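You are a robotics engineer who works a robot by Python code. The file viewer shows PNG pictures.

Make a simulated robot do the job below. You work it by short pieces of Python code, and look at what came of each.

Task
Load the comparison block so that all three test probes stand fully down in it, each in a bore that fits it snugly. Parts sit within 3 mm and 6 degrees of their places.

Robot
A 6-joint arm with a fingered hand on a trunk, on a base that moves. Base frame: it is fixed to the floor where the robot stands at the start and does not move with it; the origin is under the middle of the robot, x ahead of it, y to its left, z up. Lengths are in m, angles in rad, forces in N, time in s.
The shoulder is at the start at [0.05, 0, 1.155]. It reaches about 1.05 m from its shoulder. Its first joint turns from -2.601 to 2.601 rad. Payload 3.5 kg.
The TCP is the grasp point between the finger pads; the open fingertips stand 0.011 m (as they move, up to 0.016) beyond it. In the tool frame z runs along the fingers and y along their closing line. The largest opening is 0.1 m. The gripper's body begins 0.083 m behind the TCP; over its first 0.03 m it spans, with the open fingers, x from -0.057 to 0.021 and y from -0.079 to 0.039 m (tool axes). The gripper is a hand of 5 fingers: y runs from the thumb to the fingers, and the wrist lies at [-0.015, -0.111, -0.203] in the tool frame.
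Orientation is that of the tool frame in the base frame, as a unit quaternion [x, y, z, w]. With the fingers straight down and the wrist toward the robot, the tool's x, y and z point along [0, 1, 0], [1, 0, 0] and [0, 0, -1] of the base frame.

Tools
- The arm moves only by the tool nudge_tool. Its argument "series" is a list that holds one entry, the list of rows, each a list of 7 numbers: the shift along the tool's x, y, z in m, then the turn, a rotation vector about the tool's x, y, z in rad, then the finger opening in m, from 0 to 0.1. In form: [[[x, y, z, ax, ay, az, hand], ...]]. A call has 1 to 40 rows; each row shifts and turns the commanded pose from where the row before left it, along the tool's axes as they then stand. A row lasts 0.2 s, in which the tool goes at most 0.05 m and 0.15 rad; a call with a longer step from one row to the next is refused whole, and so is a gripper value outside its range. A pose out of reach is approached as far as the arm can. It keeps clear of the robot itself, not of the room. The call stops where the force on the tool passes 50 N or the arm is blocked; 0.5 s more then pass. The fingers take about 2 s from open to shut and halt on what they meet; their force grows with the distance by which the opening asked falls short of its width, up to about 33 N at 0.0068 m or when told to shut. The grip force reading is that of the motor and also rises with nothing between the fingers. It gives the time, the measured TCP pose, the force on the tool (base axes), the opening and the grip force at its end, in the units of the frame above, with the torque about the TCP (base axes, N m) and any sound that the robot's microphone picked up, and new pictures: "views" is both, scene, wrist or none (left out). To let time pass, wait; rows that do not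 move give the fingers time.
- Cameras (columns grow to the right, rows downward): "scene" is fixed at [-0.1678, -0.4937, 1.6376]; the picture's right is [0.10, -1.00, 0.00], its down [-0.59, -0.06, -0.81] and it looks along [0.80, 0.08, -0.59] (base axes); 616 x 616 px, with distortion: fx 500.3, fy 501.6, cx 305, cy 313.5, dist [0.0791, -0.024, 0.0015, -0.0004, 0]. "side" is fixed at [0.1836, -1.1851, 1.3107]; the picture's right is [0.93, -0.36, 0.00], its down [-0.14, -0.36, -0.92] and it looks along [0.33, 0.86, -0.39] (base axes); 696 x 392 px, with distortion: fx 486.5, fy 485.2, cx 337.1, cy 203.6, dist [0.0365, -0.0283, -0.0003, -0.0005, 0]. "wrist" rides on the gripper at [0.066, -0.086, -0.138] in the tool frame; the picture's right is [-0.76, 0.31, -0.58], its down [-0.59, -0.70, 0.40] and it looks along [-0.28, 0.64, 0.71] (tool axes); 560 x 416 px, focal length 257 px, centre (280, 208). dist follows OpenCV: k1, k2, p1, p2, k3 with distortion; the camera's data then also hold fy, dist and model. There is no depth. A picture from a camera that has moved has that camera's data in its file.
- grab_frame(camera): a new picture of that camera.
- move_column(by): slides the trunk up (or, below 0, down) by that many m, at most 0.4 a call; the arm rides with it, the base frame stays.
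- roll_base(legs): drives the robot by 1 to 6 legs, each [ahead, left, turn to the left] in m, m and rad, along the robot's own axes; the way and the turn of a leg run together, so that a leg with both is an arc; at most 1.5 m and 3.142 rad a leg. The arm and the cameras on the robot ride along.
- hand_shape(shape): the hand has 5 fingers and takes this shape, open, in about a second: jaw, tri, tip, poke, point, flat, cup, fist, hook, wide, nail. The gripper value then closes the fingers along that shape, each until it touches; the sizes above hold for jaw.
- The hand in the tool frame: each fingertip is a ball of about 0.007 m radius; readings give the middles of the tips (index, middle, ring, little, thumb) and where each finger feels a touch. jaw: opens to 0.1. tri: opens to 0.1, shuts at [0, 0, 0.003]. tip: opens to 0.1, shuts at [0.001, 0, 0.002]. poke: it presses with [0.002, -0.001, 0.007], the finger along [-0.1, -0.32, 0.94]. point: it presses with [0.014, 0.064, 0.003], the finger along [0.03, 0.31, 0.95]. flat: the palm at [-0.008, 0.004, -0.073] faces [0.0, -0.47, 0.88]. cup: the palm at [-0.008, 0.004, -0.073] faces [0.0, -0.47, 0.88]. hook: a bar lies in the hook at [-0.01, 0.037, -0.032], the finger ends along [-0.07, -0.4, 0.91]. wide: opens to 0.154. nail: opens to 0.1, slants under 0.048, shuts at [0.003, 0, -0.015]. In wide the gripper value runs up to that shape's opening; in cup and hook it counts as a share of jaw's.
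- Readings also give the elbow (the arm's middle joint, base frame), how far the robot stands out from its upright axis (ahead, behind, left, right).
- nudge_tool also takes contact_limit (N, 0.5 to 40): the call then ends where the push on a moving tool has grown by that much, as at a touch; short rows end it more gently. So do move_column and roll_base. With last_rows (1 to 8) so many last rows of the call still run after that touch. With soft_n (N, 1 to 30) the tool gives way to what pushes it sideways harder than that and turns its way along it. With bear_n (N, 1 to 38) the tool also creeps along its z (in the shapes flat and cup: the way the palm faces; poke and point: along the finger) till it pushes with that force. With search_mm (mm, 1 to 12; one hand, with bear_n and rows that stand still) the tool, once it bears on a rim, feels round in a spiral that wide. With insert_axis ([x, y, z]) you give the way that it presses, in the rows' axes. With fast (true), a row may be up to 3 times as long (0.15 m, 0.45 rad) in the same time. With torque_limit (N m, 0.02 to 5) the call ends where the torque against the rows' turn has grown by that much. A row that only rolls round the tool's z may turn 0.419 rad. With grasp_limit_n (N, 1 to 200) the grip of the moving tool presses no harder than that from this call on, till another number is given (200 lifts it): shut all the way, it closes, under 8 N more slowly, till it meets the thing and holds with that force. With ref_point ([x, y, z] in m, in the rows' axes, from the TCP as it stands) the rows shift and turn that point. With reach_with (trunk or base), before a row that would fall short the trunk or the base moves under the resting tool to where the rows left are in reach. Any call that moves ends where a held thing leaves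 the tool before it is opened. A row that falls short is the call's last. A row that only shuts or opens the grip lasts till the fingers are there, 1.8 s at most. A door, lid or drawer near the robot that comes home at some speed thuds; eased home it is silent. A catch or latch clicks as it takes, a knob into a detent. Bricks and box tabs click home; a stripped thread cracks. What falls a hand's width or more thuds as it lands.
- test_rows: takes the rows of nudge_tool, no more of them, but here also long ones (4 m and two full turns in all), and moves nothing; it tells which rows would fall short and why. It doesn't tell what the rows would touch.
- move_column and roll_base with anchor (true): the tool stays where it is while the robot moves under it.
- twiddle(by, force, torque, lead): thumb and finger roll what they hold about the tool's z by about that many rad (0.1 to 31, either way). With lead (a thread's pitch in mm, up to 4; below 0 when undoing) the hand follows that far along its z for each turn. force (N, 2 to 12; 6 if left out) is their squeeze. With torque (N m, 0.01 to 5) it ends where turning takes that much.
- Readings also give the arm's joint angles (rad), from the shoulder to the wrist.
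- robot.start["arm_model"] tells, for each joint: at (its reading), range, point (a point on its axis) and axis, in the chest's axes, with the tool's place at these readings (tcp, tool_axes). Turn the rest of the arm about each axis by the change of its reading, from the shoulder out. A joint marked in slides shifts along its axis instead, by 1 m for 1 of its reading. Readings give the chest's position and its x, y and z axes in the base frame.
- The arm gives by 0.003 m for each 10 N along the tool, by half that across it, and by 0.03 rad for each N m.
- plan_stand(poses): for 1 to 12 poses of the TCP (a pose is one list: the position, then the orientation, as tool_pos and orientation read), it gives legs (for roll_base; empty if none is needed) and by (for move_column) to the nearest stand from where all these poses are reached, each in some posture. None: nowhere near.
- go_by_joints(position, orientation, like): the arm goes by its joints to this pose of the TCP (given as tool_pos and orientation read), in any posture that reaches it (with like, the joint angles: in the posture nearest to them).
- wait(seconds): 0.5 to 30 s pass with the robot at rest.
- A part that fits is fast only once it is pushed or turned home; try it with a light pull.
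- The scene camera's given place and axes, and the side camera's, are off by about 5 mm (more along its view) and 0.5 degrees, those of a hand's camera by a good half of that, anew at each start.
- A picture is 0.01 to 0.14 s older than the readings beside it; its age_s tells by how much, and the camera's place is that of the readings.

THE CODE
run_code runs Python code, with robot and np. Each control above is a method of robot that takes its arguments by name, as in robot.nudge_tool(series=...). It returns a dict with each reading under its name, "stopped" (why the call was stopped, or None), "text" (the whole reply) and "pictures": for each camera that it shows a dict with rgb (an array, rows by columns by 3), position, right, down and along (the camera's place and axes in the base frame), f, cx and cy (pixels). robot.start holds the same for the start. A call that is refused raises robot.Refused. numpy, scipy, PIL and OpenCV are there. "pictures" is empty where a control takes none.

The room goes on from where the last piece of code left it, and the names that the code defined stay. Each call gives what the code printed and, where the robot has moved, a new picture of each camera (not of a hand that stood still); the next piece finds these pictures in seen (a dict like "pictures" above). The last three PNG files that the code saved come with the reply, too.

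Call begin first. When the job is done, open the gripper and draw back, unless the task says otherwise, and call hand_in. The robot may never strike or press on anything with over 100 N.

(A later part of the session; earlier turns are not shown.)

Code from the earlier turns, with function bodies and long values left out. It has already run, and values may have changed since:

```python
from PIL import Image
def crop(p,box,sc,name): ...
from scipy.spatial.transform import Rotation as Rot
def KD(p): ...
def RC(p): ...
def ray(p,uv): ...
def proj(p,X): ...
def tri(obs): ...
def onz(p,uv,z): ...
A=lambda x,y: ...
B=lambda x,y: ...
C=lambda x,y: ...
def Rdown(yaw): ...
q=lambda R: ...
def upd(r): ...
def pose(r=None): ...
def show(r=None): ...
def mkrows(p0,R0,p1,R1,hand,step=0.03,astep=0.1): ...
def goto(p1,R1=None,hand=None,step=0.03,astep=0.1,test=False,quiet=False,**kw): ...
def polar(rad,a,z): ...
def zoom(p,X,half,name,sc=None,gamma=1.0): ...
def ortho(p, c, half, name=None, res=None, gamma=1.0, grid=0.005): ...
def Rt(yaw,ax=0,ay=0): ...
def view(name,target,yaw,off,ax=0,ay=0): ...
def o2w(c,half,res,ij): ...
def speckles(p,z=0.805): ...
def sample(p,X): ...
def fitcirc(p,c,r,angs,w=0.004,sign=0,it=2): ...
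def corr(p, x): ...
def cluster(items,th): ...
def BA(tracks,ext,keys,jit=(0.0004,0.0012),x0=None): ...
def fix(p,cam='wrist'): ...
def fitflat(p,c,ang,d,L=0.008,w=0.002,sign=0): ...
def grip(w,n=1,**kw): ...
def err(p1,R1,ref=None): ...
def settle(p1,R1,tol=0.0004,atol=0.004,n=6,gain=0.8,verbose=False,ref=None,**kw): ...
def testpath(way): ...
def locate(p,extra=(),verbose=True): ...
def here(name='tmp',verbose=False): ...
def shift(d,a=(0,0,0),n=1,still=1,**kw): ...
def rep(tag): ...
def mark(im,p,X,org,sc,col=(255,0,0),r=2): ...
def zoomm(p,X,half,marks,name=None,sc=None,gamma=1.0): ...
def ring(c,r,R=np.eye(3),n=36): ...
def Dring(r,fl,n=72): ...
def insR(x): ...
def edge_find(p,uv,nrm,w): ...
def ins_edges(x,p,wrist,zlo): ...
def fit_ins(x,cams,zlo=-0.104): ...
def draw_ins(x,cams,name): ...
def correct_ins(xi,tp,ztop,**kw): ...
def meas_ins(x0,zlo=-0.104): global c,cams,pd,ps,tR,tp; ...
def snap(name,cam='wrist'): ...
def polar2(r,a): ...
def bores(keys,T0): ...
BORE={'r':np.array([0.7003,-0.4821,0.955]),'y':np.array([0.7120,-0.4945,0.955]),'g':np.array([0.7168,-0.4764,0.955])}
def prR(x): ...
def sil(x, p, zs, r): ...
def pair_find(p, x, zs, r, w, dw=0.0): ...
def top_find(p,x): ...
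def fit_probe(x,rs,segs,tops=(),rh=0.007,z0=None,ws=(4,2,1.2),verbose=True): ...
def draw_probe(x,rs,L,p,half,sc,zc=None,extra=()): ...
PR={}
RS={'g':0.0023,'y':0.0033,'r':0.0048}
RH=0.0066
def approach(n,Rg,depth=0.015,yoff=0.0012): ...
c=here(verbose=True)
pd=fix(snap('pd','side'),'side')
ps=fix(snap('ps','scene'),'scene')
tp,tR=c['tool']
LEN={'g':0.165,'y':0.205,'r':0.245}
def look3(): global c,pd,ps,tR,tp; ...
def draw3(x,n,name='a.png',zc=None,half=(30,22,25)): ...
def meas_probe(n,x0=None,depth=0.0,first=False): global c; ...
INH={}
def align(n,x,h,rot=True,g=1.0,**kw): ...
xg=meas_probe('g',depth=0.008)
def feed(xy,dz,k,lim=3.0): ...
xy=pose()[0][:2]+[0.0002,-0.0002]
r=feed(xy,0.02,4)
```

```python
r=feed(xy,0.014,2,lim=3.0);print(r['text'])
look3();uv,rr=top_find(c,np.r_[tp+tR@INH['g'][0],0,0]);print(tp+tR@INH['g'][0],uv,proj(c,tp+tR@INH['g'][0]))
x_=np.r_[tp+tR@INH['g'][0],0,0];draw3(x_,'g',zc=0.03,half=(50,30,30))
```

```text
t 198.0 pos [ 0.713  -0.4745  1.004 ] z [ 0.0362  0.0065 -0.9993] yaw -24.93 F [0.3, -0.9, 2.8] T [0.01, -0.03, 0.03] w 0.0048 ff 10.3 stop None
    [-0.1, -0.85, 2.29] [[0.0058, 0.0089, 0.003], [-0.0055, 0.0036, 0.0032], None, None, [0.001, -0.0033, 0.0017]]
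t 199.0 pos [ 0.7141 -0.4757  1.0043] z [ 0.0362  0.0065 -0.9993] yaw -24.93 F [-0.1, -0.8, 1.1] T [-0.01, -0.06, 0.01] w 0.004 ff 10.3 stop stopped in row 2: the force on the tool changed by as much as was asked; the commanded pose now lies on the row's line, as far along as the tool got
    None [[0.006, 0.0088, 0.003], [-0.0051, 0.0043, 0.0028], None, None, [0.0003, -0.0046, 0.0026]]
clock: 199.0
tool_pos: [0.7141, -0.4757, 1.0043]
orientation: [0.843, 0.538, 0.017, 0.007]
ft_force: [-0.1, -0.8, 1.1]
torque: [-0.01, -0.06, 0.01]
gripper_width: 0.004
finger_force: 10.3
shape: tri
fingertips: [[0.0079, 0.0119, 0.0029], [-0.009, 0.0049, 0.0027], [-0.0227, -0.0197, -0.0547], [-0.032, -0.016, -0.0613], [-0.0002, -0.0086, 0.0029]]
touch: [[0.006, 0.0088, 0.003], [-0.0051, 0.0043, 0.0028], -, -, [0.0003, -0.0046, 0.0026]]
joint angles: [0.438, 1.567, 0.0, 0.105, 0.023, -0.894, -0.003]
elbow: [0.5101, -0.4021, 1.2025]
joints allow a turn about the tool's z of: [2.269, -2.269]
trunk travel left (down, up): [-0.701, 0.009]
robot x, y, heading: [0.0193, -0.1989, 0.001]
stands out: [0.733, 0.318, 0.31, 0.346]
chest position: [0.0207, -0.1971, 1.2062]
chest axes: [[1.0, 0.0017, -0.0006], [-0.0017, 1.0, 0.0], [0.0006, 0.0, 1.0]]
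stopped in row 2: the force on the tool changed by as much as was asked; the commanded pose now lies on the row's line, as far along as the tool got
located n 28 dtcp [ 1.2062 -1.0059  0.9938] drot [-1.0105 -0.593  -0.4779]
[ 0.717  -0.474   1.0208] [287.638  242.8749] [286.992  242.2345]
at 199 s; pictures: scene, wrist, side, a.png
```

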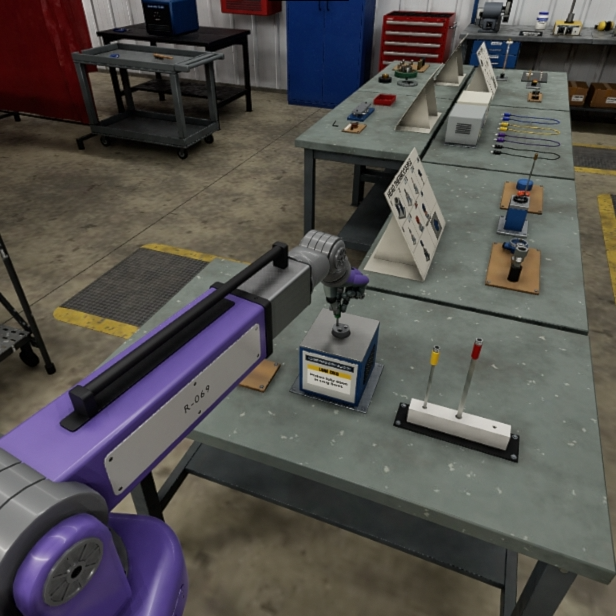

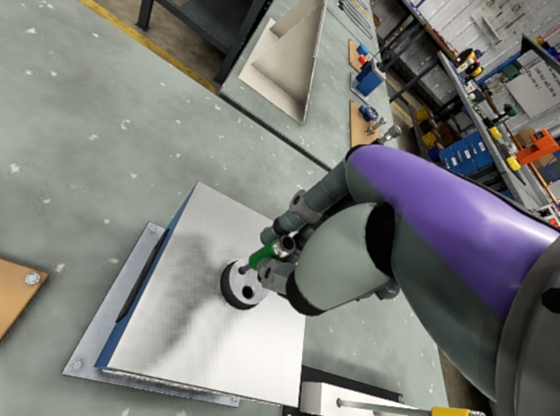

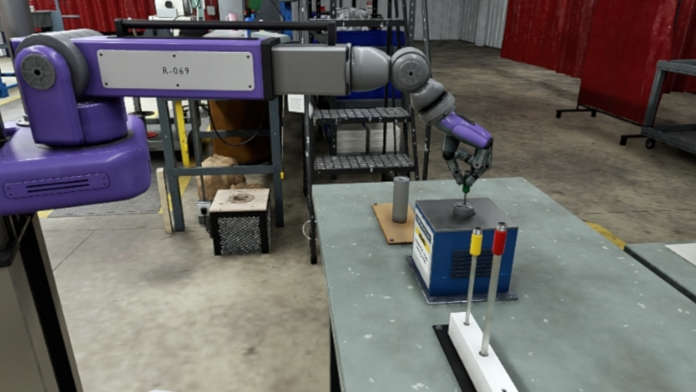

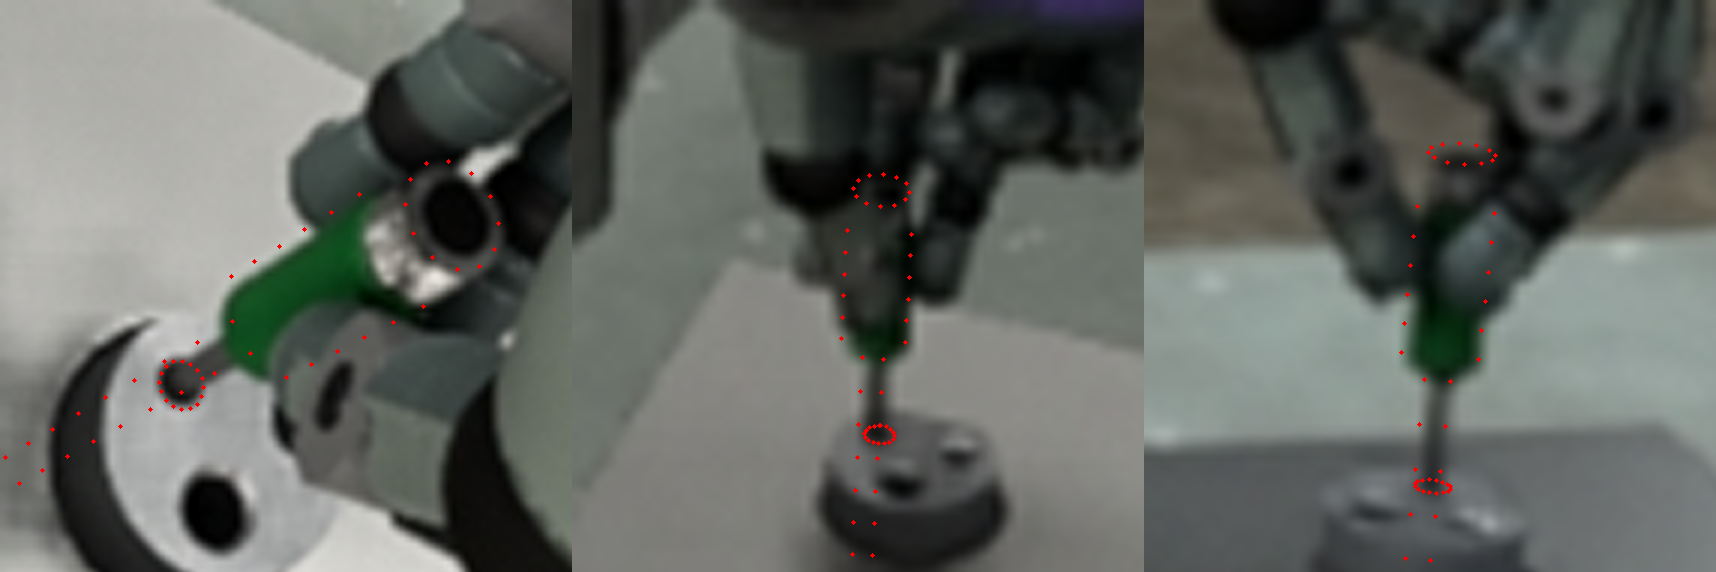

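```python
r=grip(0.035,3);print(r['gripper_width'],r.get('touch'),r.get('mean force'))
r=shift([0,0,0.05],n=5,contact_limit=3);show()
goto([0.70,-0.51,1.075],Rt(-25));upd(robot.wait(seconds=0.5))
look3()
def standing(n,ztop,cams=None):
    x0=np.r_[BORE[n][:2],ztop,0,0];L=ztop-0.955
    sg=[(ps,(0.014,0.036),None),(pd,(0.014,0.036),None)]
    x=fit_probe(x0,RS[n],sg,tops=[(c,top_find(c,x0)[0])],rh=RH,ws=(2,1));print(n,'depth',0.955-(x[2]-LEN[n]));return x
xg=standing('g',1.02);draw3(xg,'g',zc=0.03,half=(50,30,30))
```

```text
0.0355 None [-0.19, -0.79, 0.68]
t 203.3 pos [ 0.7138 -0.4757  1.0534] z [ 0.0324  0.0088 -0.9994] yaw -25.02 F [-0.4, -0.1, -0.5] T [-0.03, -0.02, -0.02] w 0.0355 ff 0.1 stop None
t 204.1 pos [ 0.7002 -0.51    1.0738] z [ 0.004   0.0049 -1.    ] yaw -24.75 F [-0.2, -0.3, 0.4] T [0.0, -0.01, 0.02] w 0.0355 ff 0.2 stop None
located n 36 dtcp [-0.7774  0.2311 -0.2574] drot [0.97   1.0536 0.7513]
top [ 0.7169 -0.4769  1.0204] tilt deg [ 0.338  -0.1004] res 0.035
g depth 0.09957279098330163
at 205 s; pictures: scene, wrist, side, a.png
```

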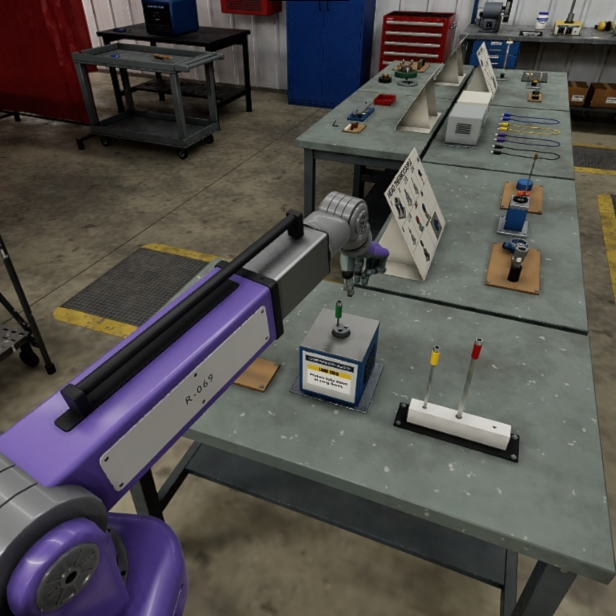

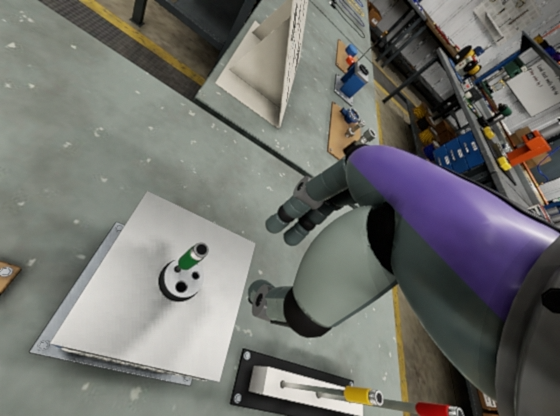

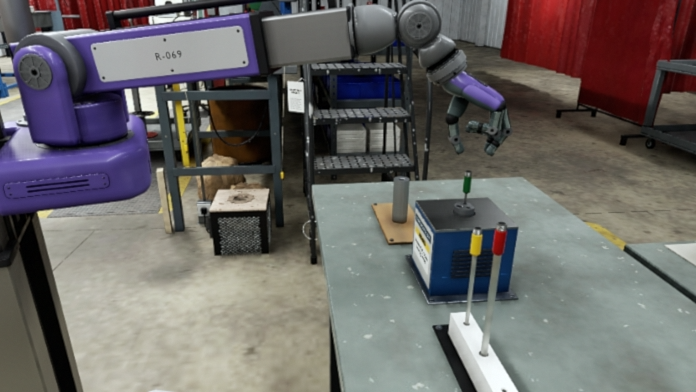

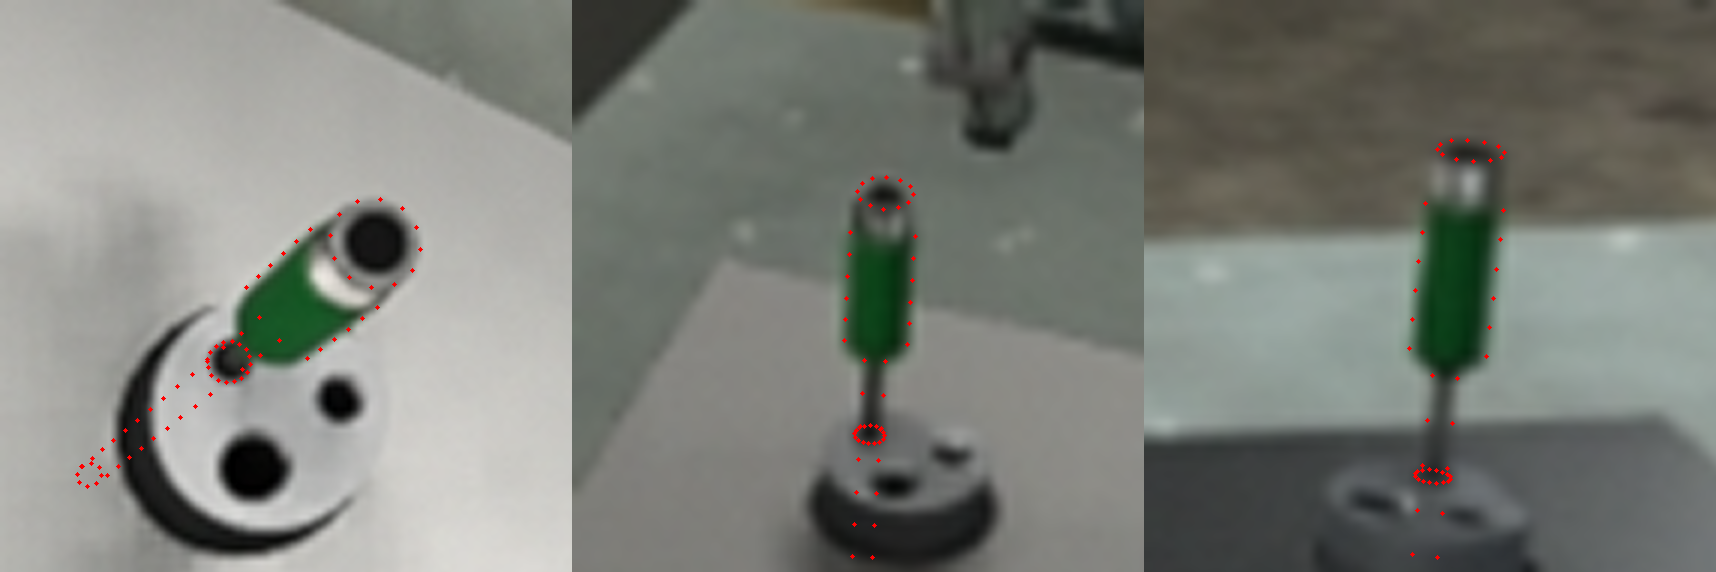

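```python
goto([0.70,-0.51,1.10],Rt(-20))
Rg=Rt(0)
goto([0.598,-0.671,1.09],Rg,step=0.02);upd(robot.wait(seconds=0.5))
look3()
x0=PR['y'];PR['y']=fit_probe(x0,RS['y'],[(ps,(0.014,0.036),(0.055,0.15)),(pd,(0.014,0.036),(0.05,0.145))],tops=[(c,top_find(c,x0)[0])],rh=RH,ws=(2,1))
Image.fromarray(np.hstack([draw_probe(PR['y'],RS['y'],0.165,c,60,7,zc=0.03),draw_probe(PR['y'],RS['y'],0.165,pd,70,6,zc=-0.03)])).save('a.png')
```

```text
t 205.3 pos [ 0.7001 -0.5097  1.1019] z [ 0.0021  0.0039 -1.    ] yaw -19.95 F [0.4, -0.4, -0.7] T [-0.01, 0.05, 0.01] w 0.0354 ff 0.0 stop None
t 208.1 pos [ 0.5976 -0.6723  1.0894] z [-0.0028 -0.0028 -1.    ] yaw -0.0 F [0.9, 0.3, -0.6] T [0.05, -0.01, -0.02] w 0.0354 ff 0.1 stop None
located n 25 dtcp [ 0.2905 -0.0449 -0.4911] drot [-0.6439 -0.2291  0.2002]
top [ 0.5973 -0.6714  1.012 ] tilt deg [ 0.1192 -0.4133] res 0.1
at 209 s; pictures: scene, wrist, side, a.png
```

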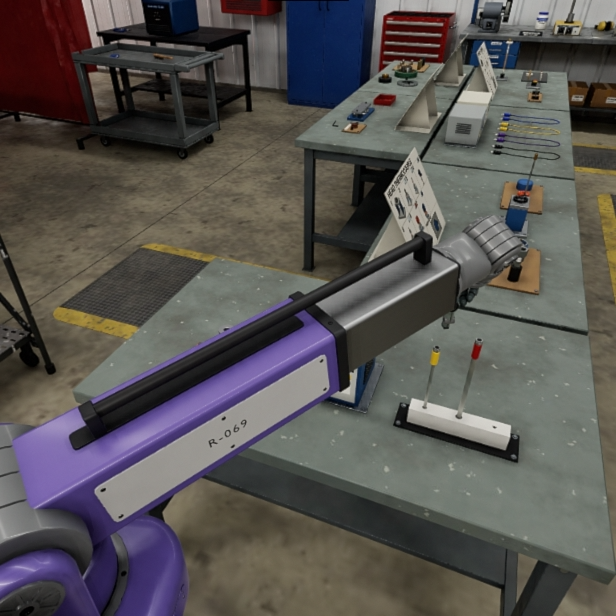

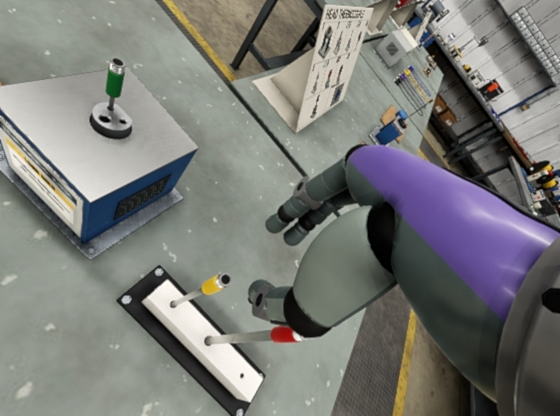

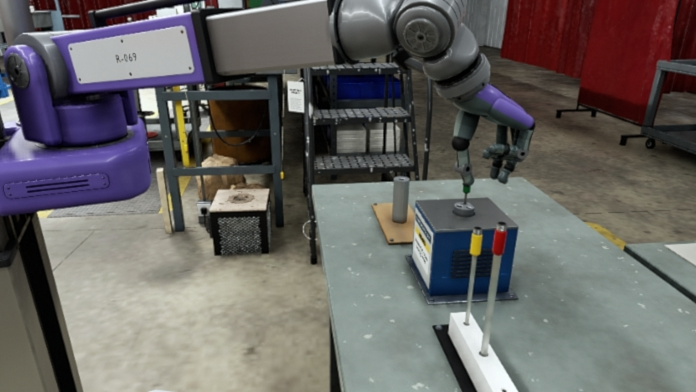

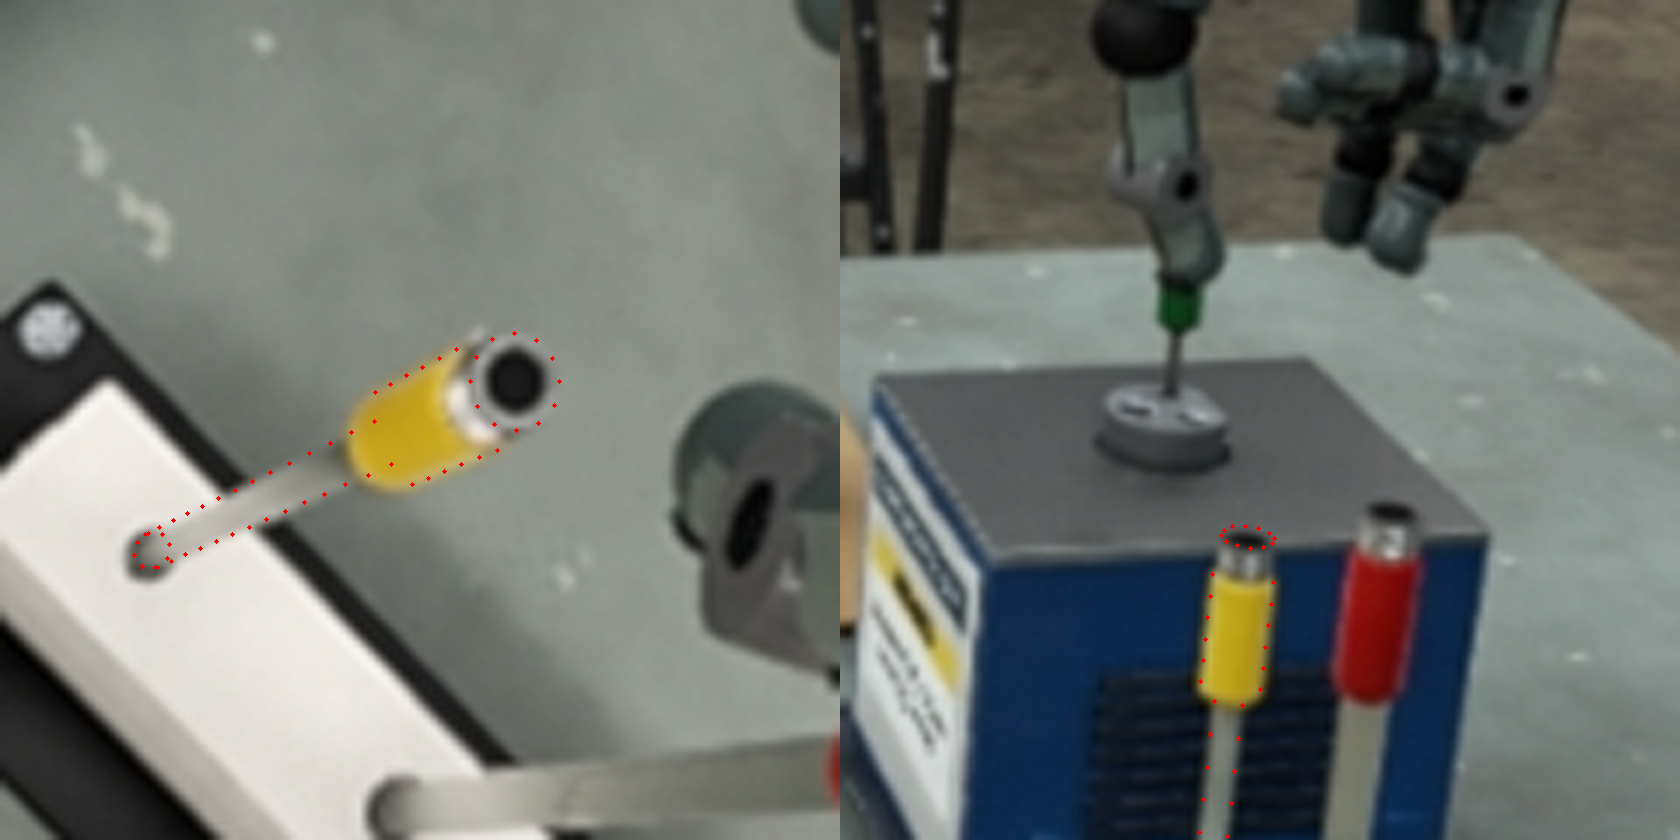

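```python
PR['y'][2]=1.011
G,c=approach('y',Rg,yoff=0.0015)
look3()
Image.fromarray(np.hstack([draw_probe(PR['y'],RS['y'],0.165,p,h,600//(2*h),zc=0.0) for p,h in ((c,50),(ps,50),(pd,60))])).save('a.png')
```

```text
t 211.3 pos [ 0.5954 -0.6691  1.0356] z [-0.0028 -0.0028 -1.    ] yaw -0.0 F [-0.1, -0.3, -0.5] T [0.03, 0.04, 0.0] w 0.0354 ff 0.0 stop None
located n 20 dtcp [-0.1382 -0.0999 -0.6351] drot [ 0.1417 -0.2447  0.2414]
to go [ -0.8954  -1.3568 -39.8004]
t 213.5 pos [ 0.5952 -0.672   0.9964] z [-0.0028 -0.0028 -1.    ] yaw -0.0 F [-0.7, -0.1, -0.2] T [0.02, -0.01, -0.01] w 0.0354 ff 0.1 stop None
located n 15 dtcp [-0.1144  0.2201 -0.3886] drot [-0.6354  0.437   1.1935]
left [ 0.051   0.2963 -0.3791]
located n 14 dtcp [-0.0619  0.2081 -0.3914] drot [-0.5211  0.5803  1.205 ]
at 214 s; pictures: scene, wrist, side, a.png
```

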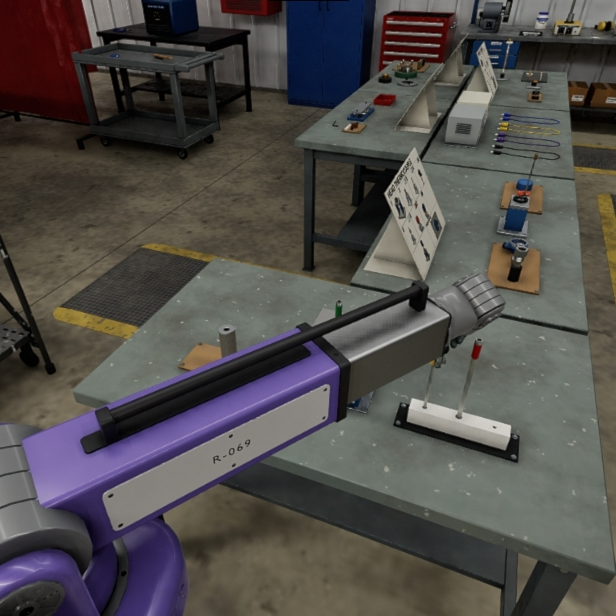

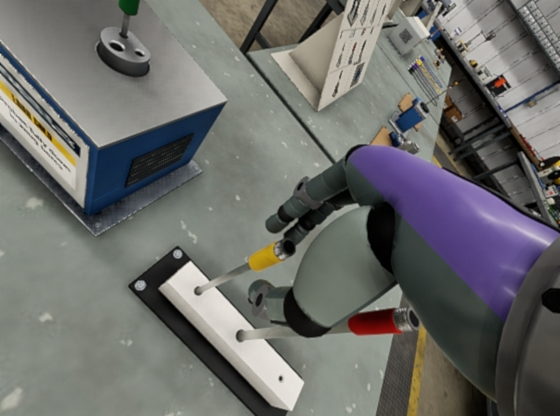

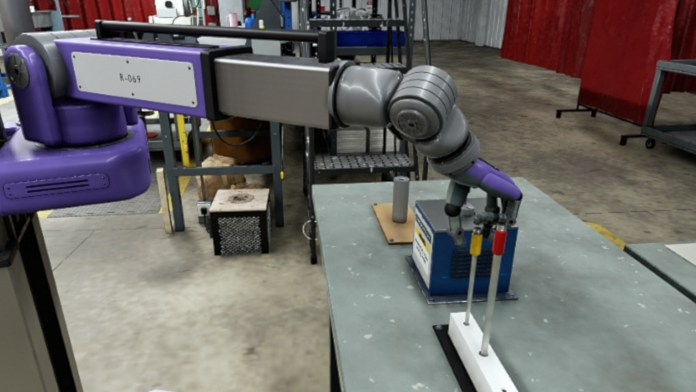

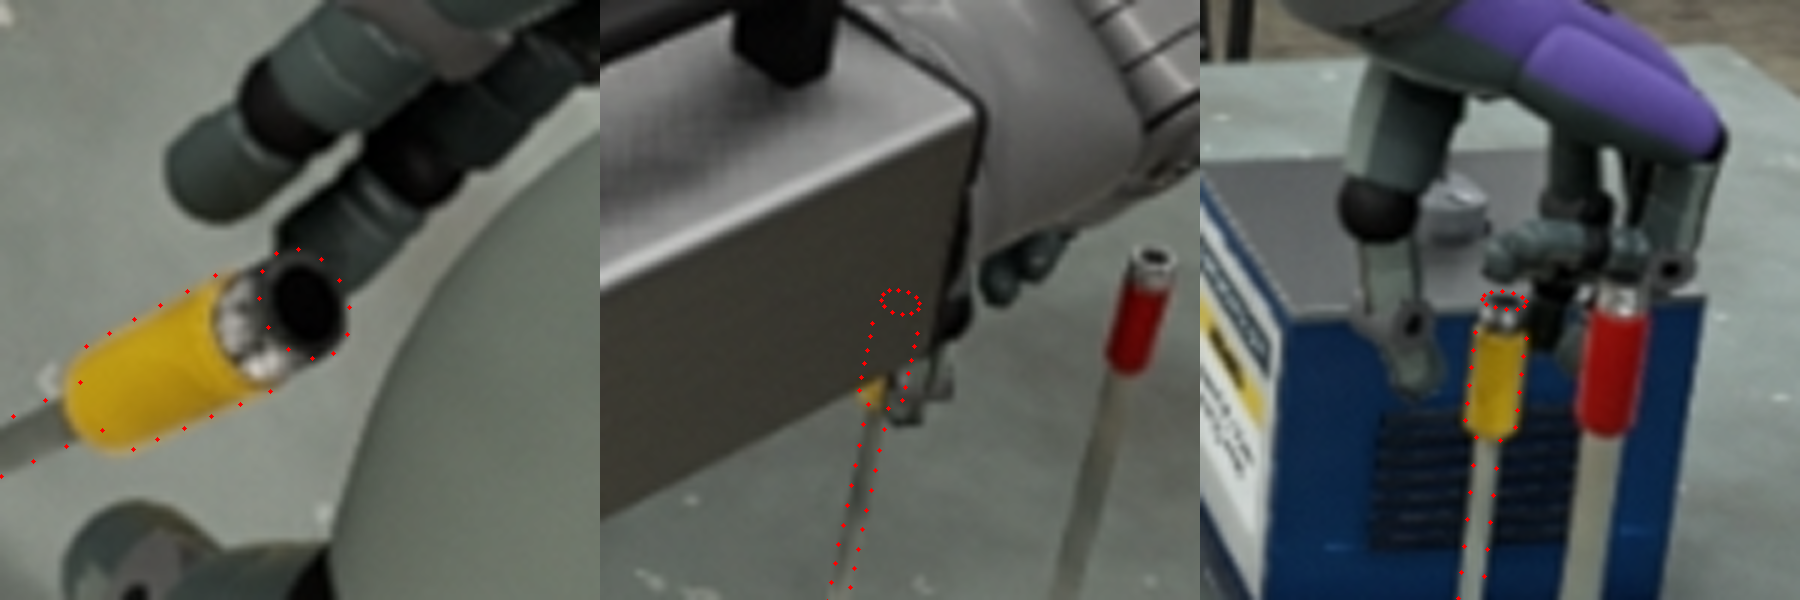

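```python
r=grip(0.024,2)
r=grip(0.0,2,grasp_limit_n=5);print(r['gripper_width'],r['finger_force'],r['fingertips'],r.get('touch'))
r=grip(0.0,4,grasp_limit_n=10);print(r['gripper_width'],r['finger_force'],r['fingertips'],r.get('touch'))
if r.get('touch') and sum(t is not None for t in r['touch'])>=3:
    r=shift([0,0,0.065],n=13,still=2,contact_limit=5);show();print(r['fingertips'],r.get('touch'),r.get('mean force'))
look3();x0=np.r_[tp+tR@np.array([0.002,0.002,-0.015]),0,0]
Image.fromarray(np.hstack([draw_probe(x0,RS['y'],LEN['y'],c,70,6),draw_probe(x0,RS['y'],LEN['y'],pd,84,5)])).save('a.png')
```

```text
0.0079 4.8 [[0.0083, 0.0143, 0.004], [-0.0093, 0.0061, 0.0031], [-0.0234, -0.0175, -0.0464], [-0.032, -0.0185, -0.0555], [0.0003, -0.0094, 0.0019]] [[0.0067, 0.0097, 0.0037], [-0.0035, 0.0033, 0.0031], None, None, [0.0019, -0.0033, 0.0023]]
0.0049 6.4 [[0.0093, 0.0134, 0.0036], [-0.0088, 0.0024, 0.0021], [-0.0222, -0.0201, -0.0548], [-0.0315, -0.0169, -0.0619], [-0.0008, -0.0075, 0.0028]] [[0.0075, 0.0096, 0.004], [-0.0046, 0.001, -0.0001], None, None, [0.0011, -0.0029, 0.0017]]
t 221.0 pos [ 0.5945 -0.6707  1.0619] z [-0.0028 -0.0028 -1.    ] yaw -0.0 F [-0.7, -0.7, 0.5] T [0.0, -0.04, 0.01] w 0.0031 ff 5.9 stop None
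[[0.0074, 0.0137, 0.0037], [-0.0088, 0.0024, 0.0021], [-0.0229, -0.0194, -0.0536], [-0.0315, -0.0169, -0.0608], [0.0009, -0.0086, 0.0025]] [[0.007, 0.0097, 0.0042], [-0.0029, 0.0035, 0.0006], None, None, [0.0021, -0.0035, 0.0032]] [0.1, 0.06, -0.47]
located n 21 dtcp [ 0.596  -0.1234  0.743 ] drot [ 0.3701 -1.0202 -0.9274]
at 221 s; pictures: scene, wrist, side, a.png
```

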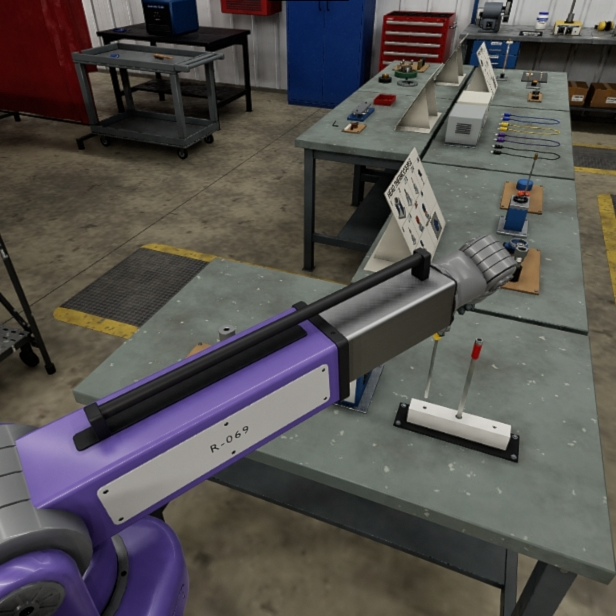

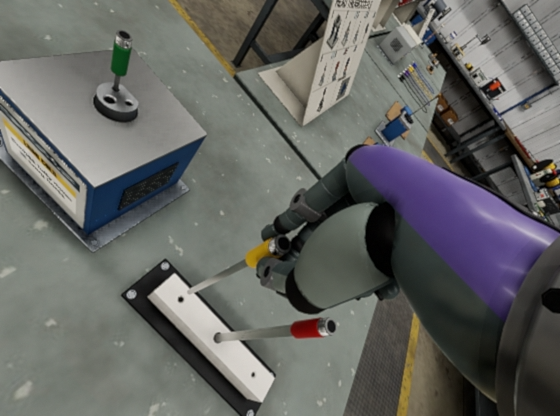

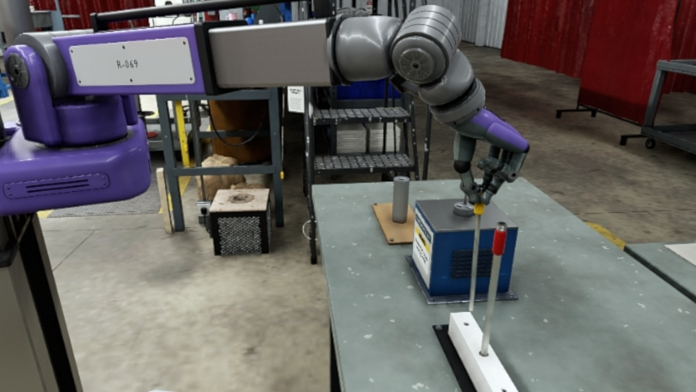

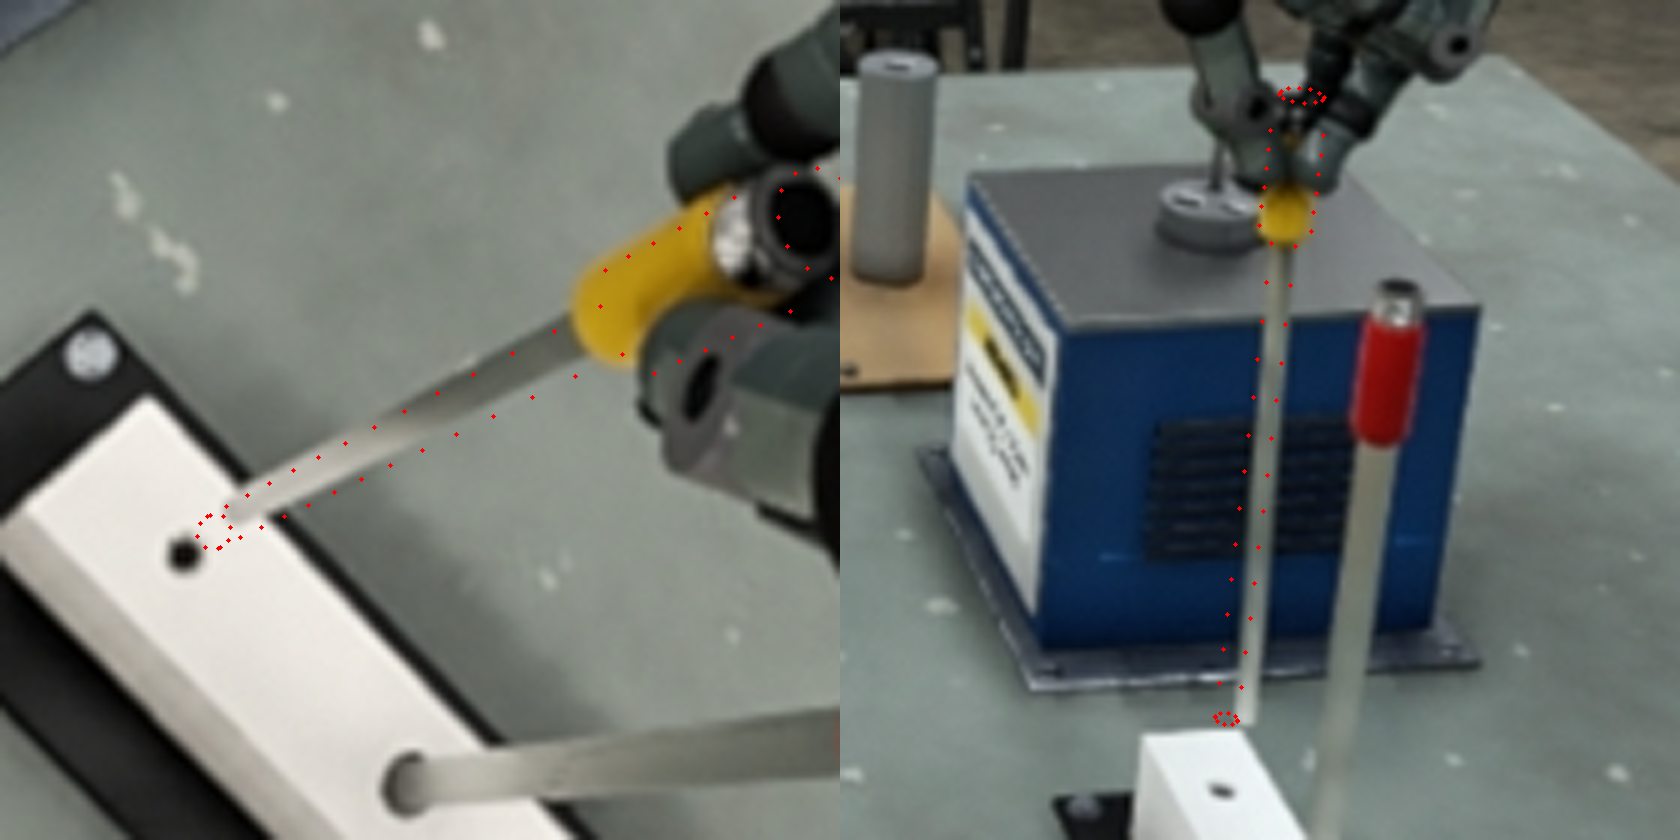

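```python
im0=c['rgb'].copy()
for i in range(2):
    r=upd(robot.wait(seconds=1.5));print(r['gripper_width'],r['finger_force'],r['fingertips'],r.get('touch'),r['mean force'])
look3();x0=np.r_[tp+tR@np.array([0.0035,0.002,-0.015]),0,-0.02]
x=fit_probe(x0,RS['y'],[(c,None,(0.065,0.17)),(ps,None,(0.05,0.195)),(pd,None,(0.05,0.195))],tops=[(c,top_find(c,x0)[0])],ws=(5,3,1.5,1))
INH['y']=(tR.T@(x[:3]-tp),tR.T@prR(x)[:,2]);print(INH['y'])
Image.fromarray(np.hstack([zoom({'rgb':a},(255,262),60,None,sc=7) for a in (im0,c['rgb'])])).save('a.png')
```

```text
0.0064 7.3 [[0.0087, 0.015, 0.0044], [-0.0088, 0.0024, 0.0021], [-0.0229, -0.0194, -0.0536], [-0.0315, -0.0169, -0.0608], [0.0003, -0.0084, 0.002]] [[0.0064, 0.0101, 0.0037], [-0.0042, 0.0013, -0.0002], None, None, [0.002, -0.0022, 0.0021]] [0.12, 0.1, -0.46]
0.0045 6.9 [[0.0087, 0.0145, 0.0042], [-0.0088, 0.0024, 0.0021], [-0.0229, -0.0194, -0.0536], [-0.0315, -0.0169, -0.0608], [0.0003, -0.0084, 0.002]] [[0.0064, 0.01, 0.0036], [-0.0042, 0.0016, 0.001], None, None, [0.0019, -0.003, 0.0029]] [-0.09, 0.1, -0.61]
located n 22 dtcp [ 0.4935 -0.1569  0.7312] drot [ 0.3423 -1.0723 -0.8928]
top [ 0.597  -0.6671  1.0752] tilt deg [-1.6093 -0.1855] res 0.104
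(array([ 0.0043,  0.0015, -0.0145]), array([ 0.0266, -0.0036, -0.9996]))
at 224 s; pictures: scene, wrist, side, a.png
```

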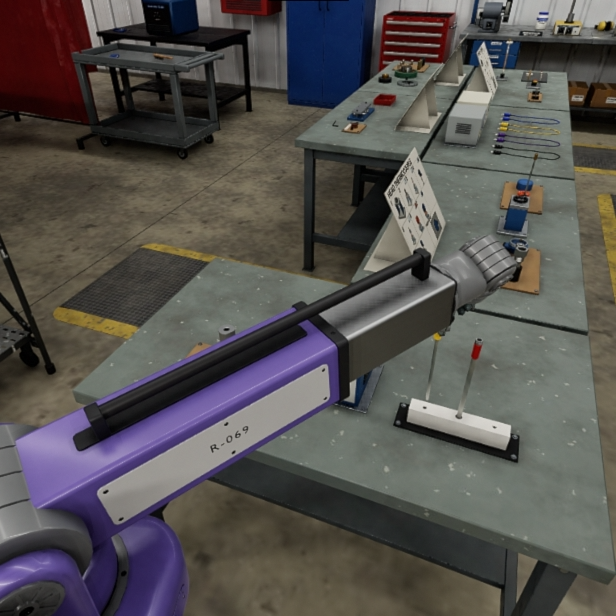

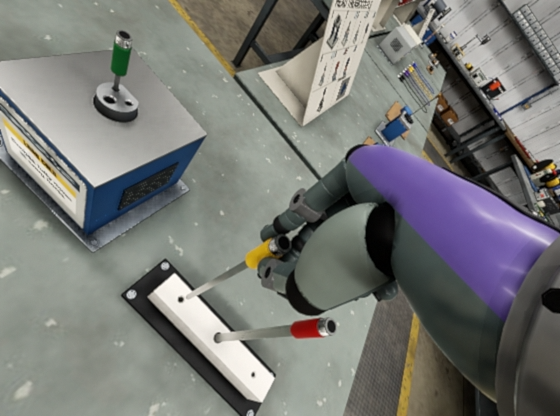

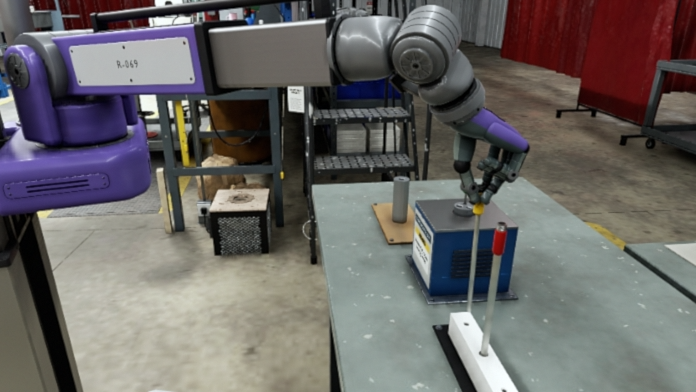

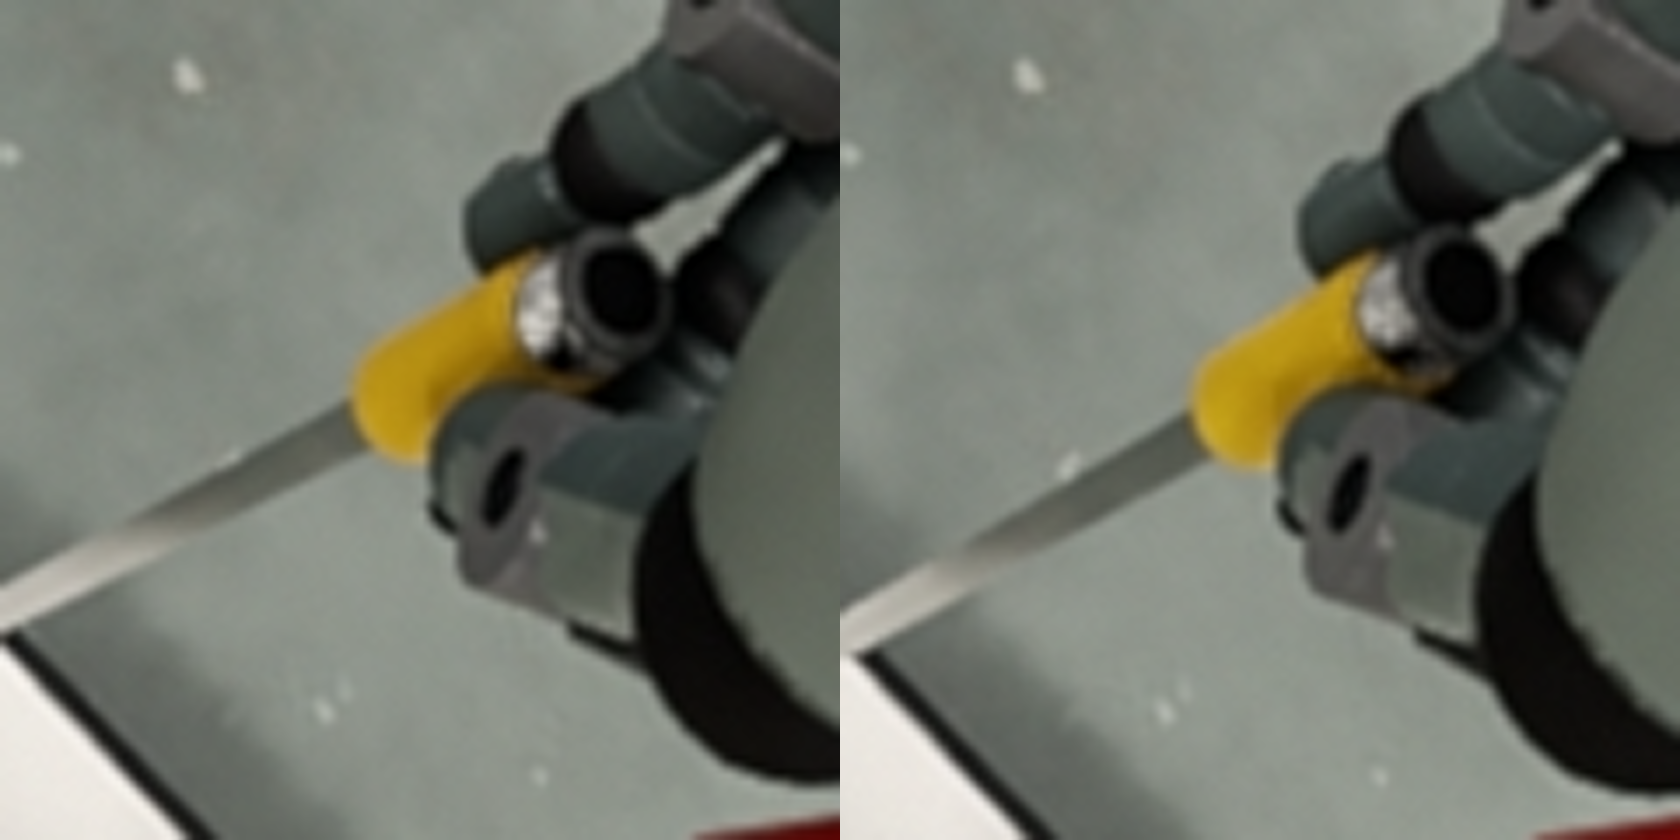

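```python
p,R=pose();goto([p[0],p[1],1.18],Rt(-20),step=0.015)
Rp=Rt(-25);tipH=INH['y'][0]-INH['y'][1]*LEN['y'];Gp=BORE['y']-Rp@tipH
goto([Gp[0],Gp[1]-0.006,1.18],Rp,step=0.015)
goto(Gp+[0,-0.004,0.014],Rp,step=0.01,contact_limit=3)
r=upd(robot.wait(seconds=0.6));print(r['fingertips'],r.get('touch'))
xy_=meas_probe('y',first=True);draw3(xy_,'y');draw3(xy_,'y','b.png',zc=0.1,half=(75,60,75))
```

```text
t 226.0 pos [ 0.5942 -0.6716  1.1808] z [ 0.0049  0.0034 -1.    ] yaw -19.95 F [0.0, 0.3, 0.1] T [0.01, -0.02, 0.02] w 0.0031 ff 7.2 stop None
t 230.0 pos [ 0.7116 -0.4979  1.1785] z [ 0.  0. -1.] yaw -25.07 F [-0.2, -0.9, -0.5] T [0.0, 0.03, 0.03] w 0.0037 ff 4.1 stop None
t 231.1 pos [ 0.7101 -0.4986  1.1596] z [ 0.  0. -1.] yaw -25.07 F [0.3, 0.2, -0.3] T [0.02, -0.01, 0.02] w 0.0037 ff 4.3 stop None
[[0.0087, 0.0145, 0.0042], [-0.0094, 0.004, 0.0023], [-0.0234, -0.0189, -0.0543], [-0.0317, -0.0173, -0.0606], [0.0012, -0.0085, 0.0025]] [[0.0067, 0.0101, 0.0035], [-0.0027, 0.0025, 0.0003], None, None, [0.0019, -0.0033, 0.003]]
located n 37 dtcp [-0.6805 -0.199  -0.2455] drot [ 0.7016  0.4594 -0.3575]
top [ 0.7155 -0.496   1.1729] tilt deg [-0.9429  0.9492] res 0.07
tip-bore [ 0.1003 -4.9204 12.9892] axis at mouth [-0.1149 -5.1342] in hand [  4.0081   2.8679 -12.7763] [ 0.0236  0.0104 -0.9997]
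at 232 s; pictures: scene, wrist, side, a.png, b.png
```

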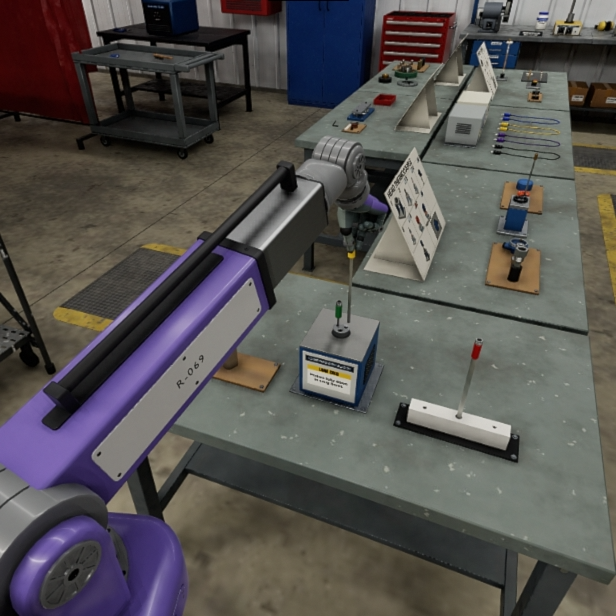

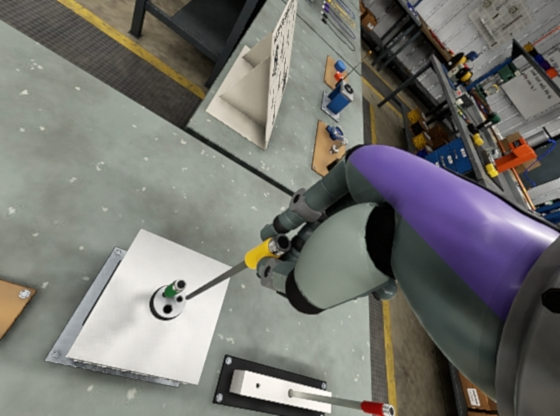

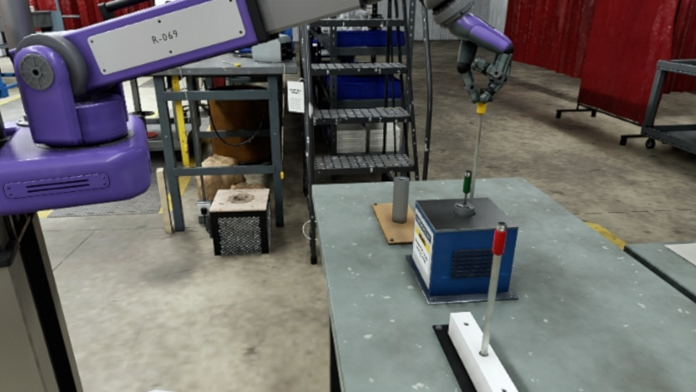

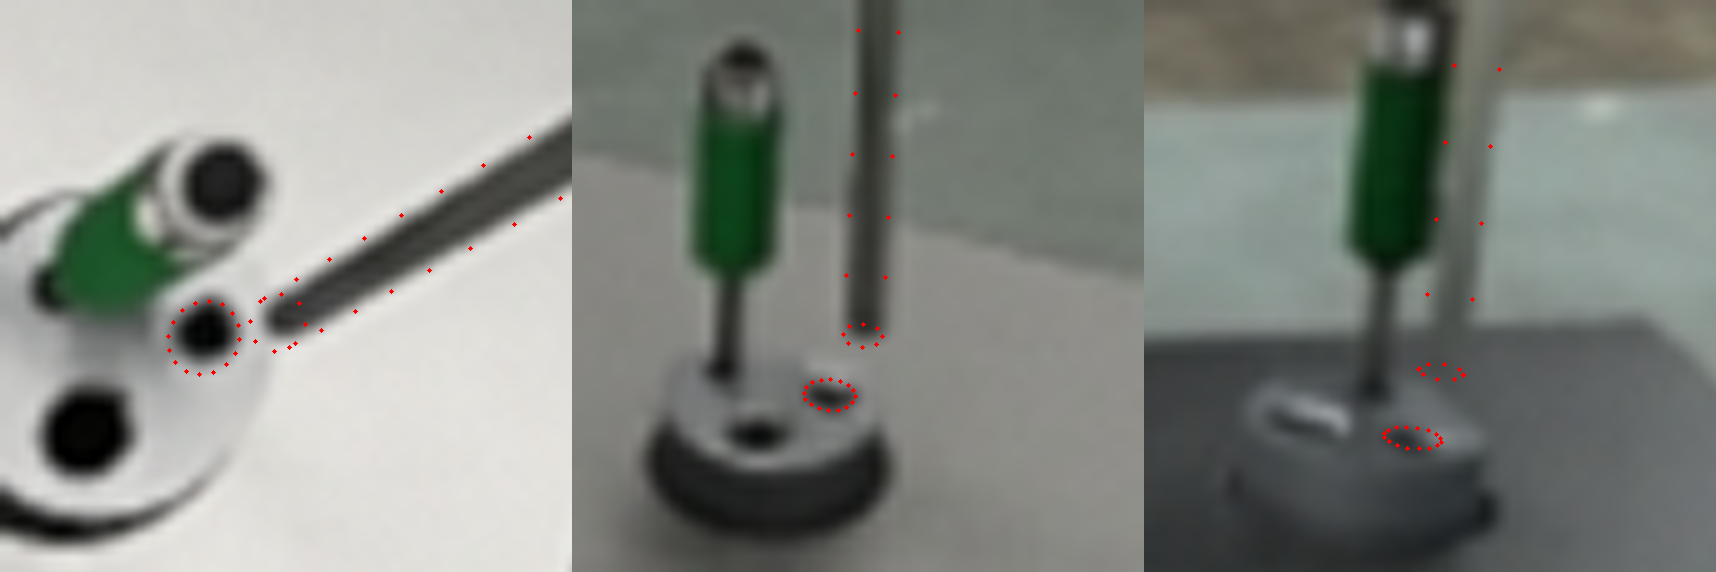

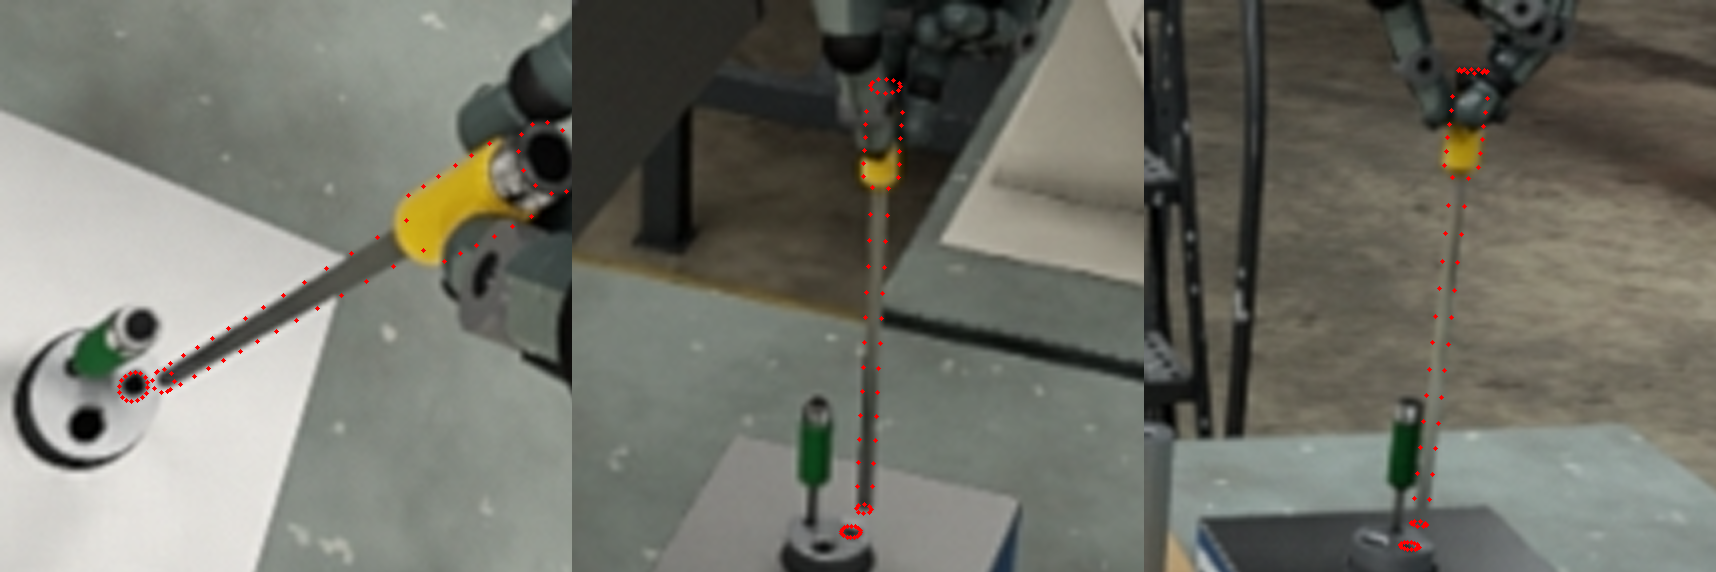

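```python
RS['y']=0.003
align('y',xy_,0.004,contact_limit=3)
xy_=meas_probe('y');draw3(xy_,'y')
```

```text
move [-3.2835  1.7586 -9.0401] [ 0.9429 -0.9492  0.    ]
  w 0.0047 ff 7.5 None
located n 36 dtcp [-0.4478  0.7294  1.0451] drot [-0.2125  0.3982  1.5959]
top [ 0.7109 -0.4925  1.1651] tilt deg [-1.4306  1.4983] res 0.082
tip-bore [-6.4154 -3.1568  5.2013] axis at mouth [-6.5514 -3.2867] in hand [  4.9858   1.7558 -13.8914] [ 0.0527  0.0182 -0.9984]
at 233 s; pictures: scene, wrist, side, a.png
```

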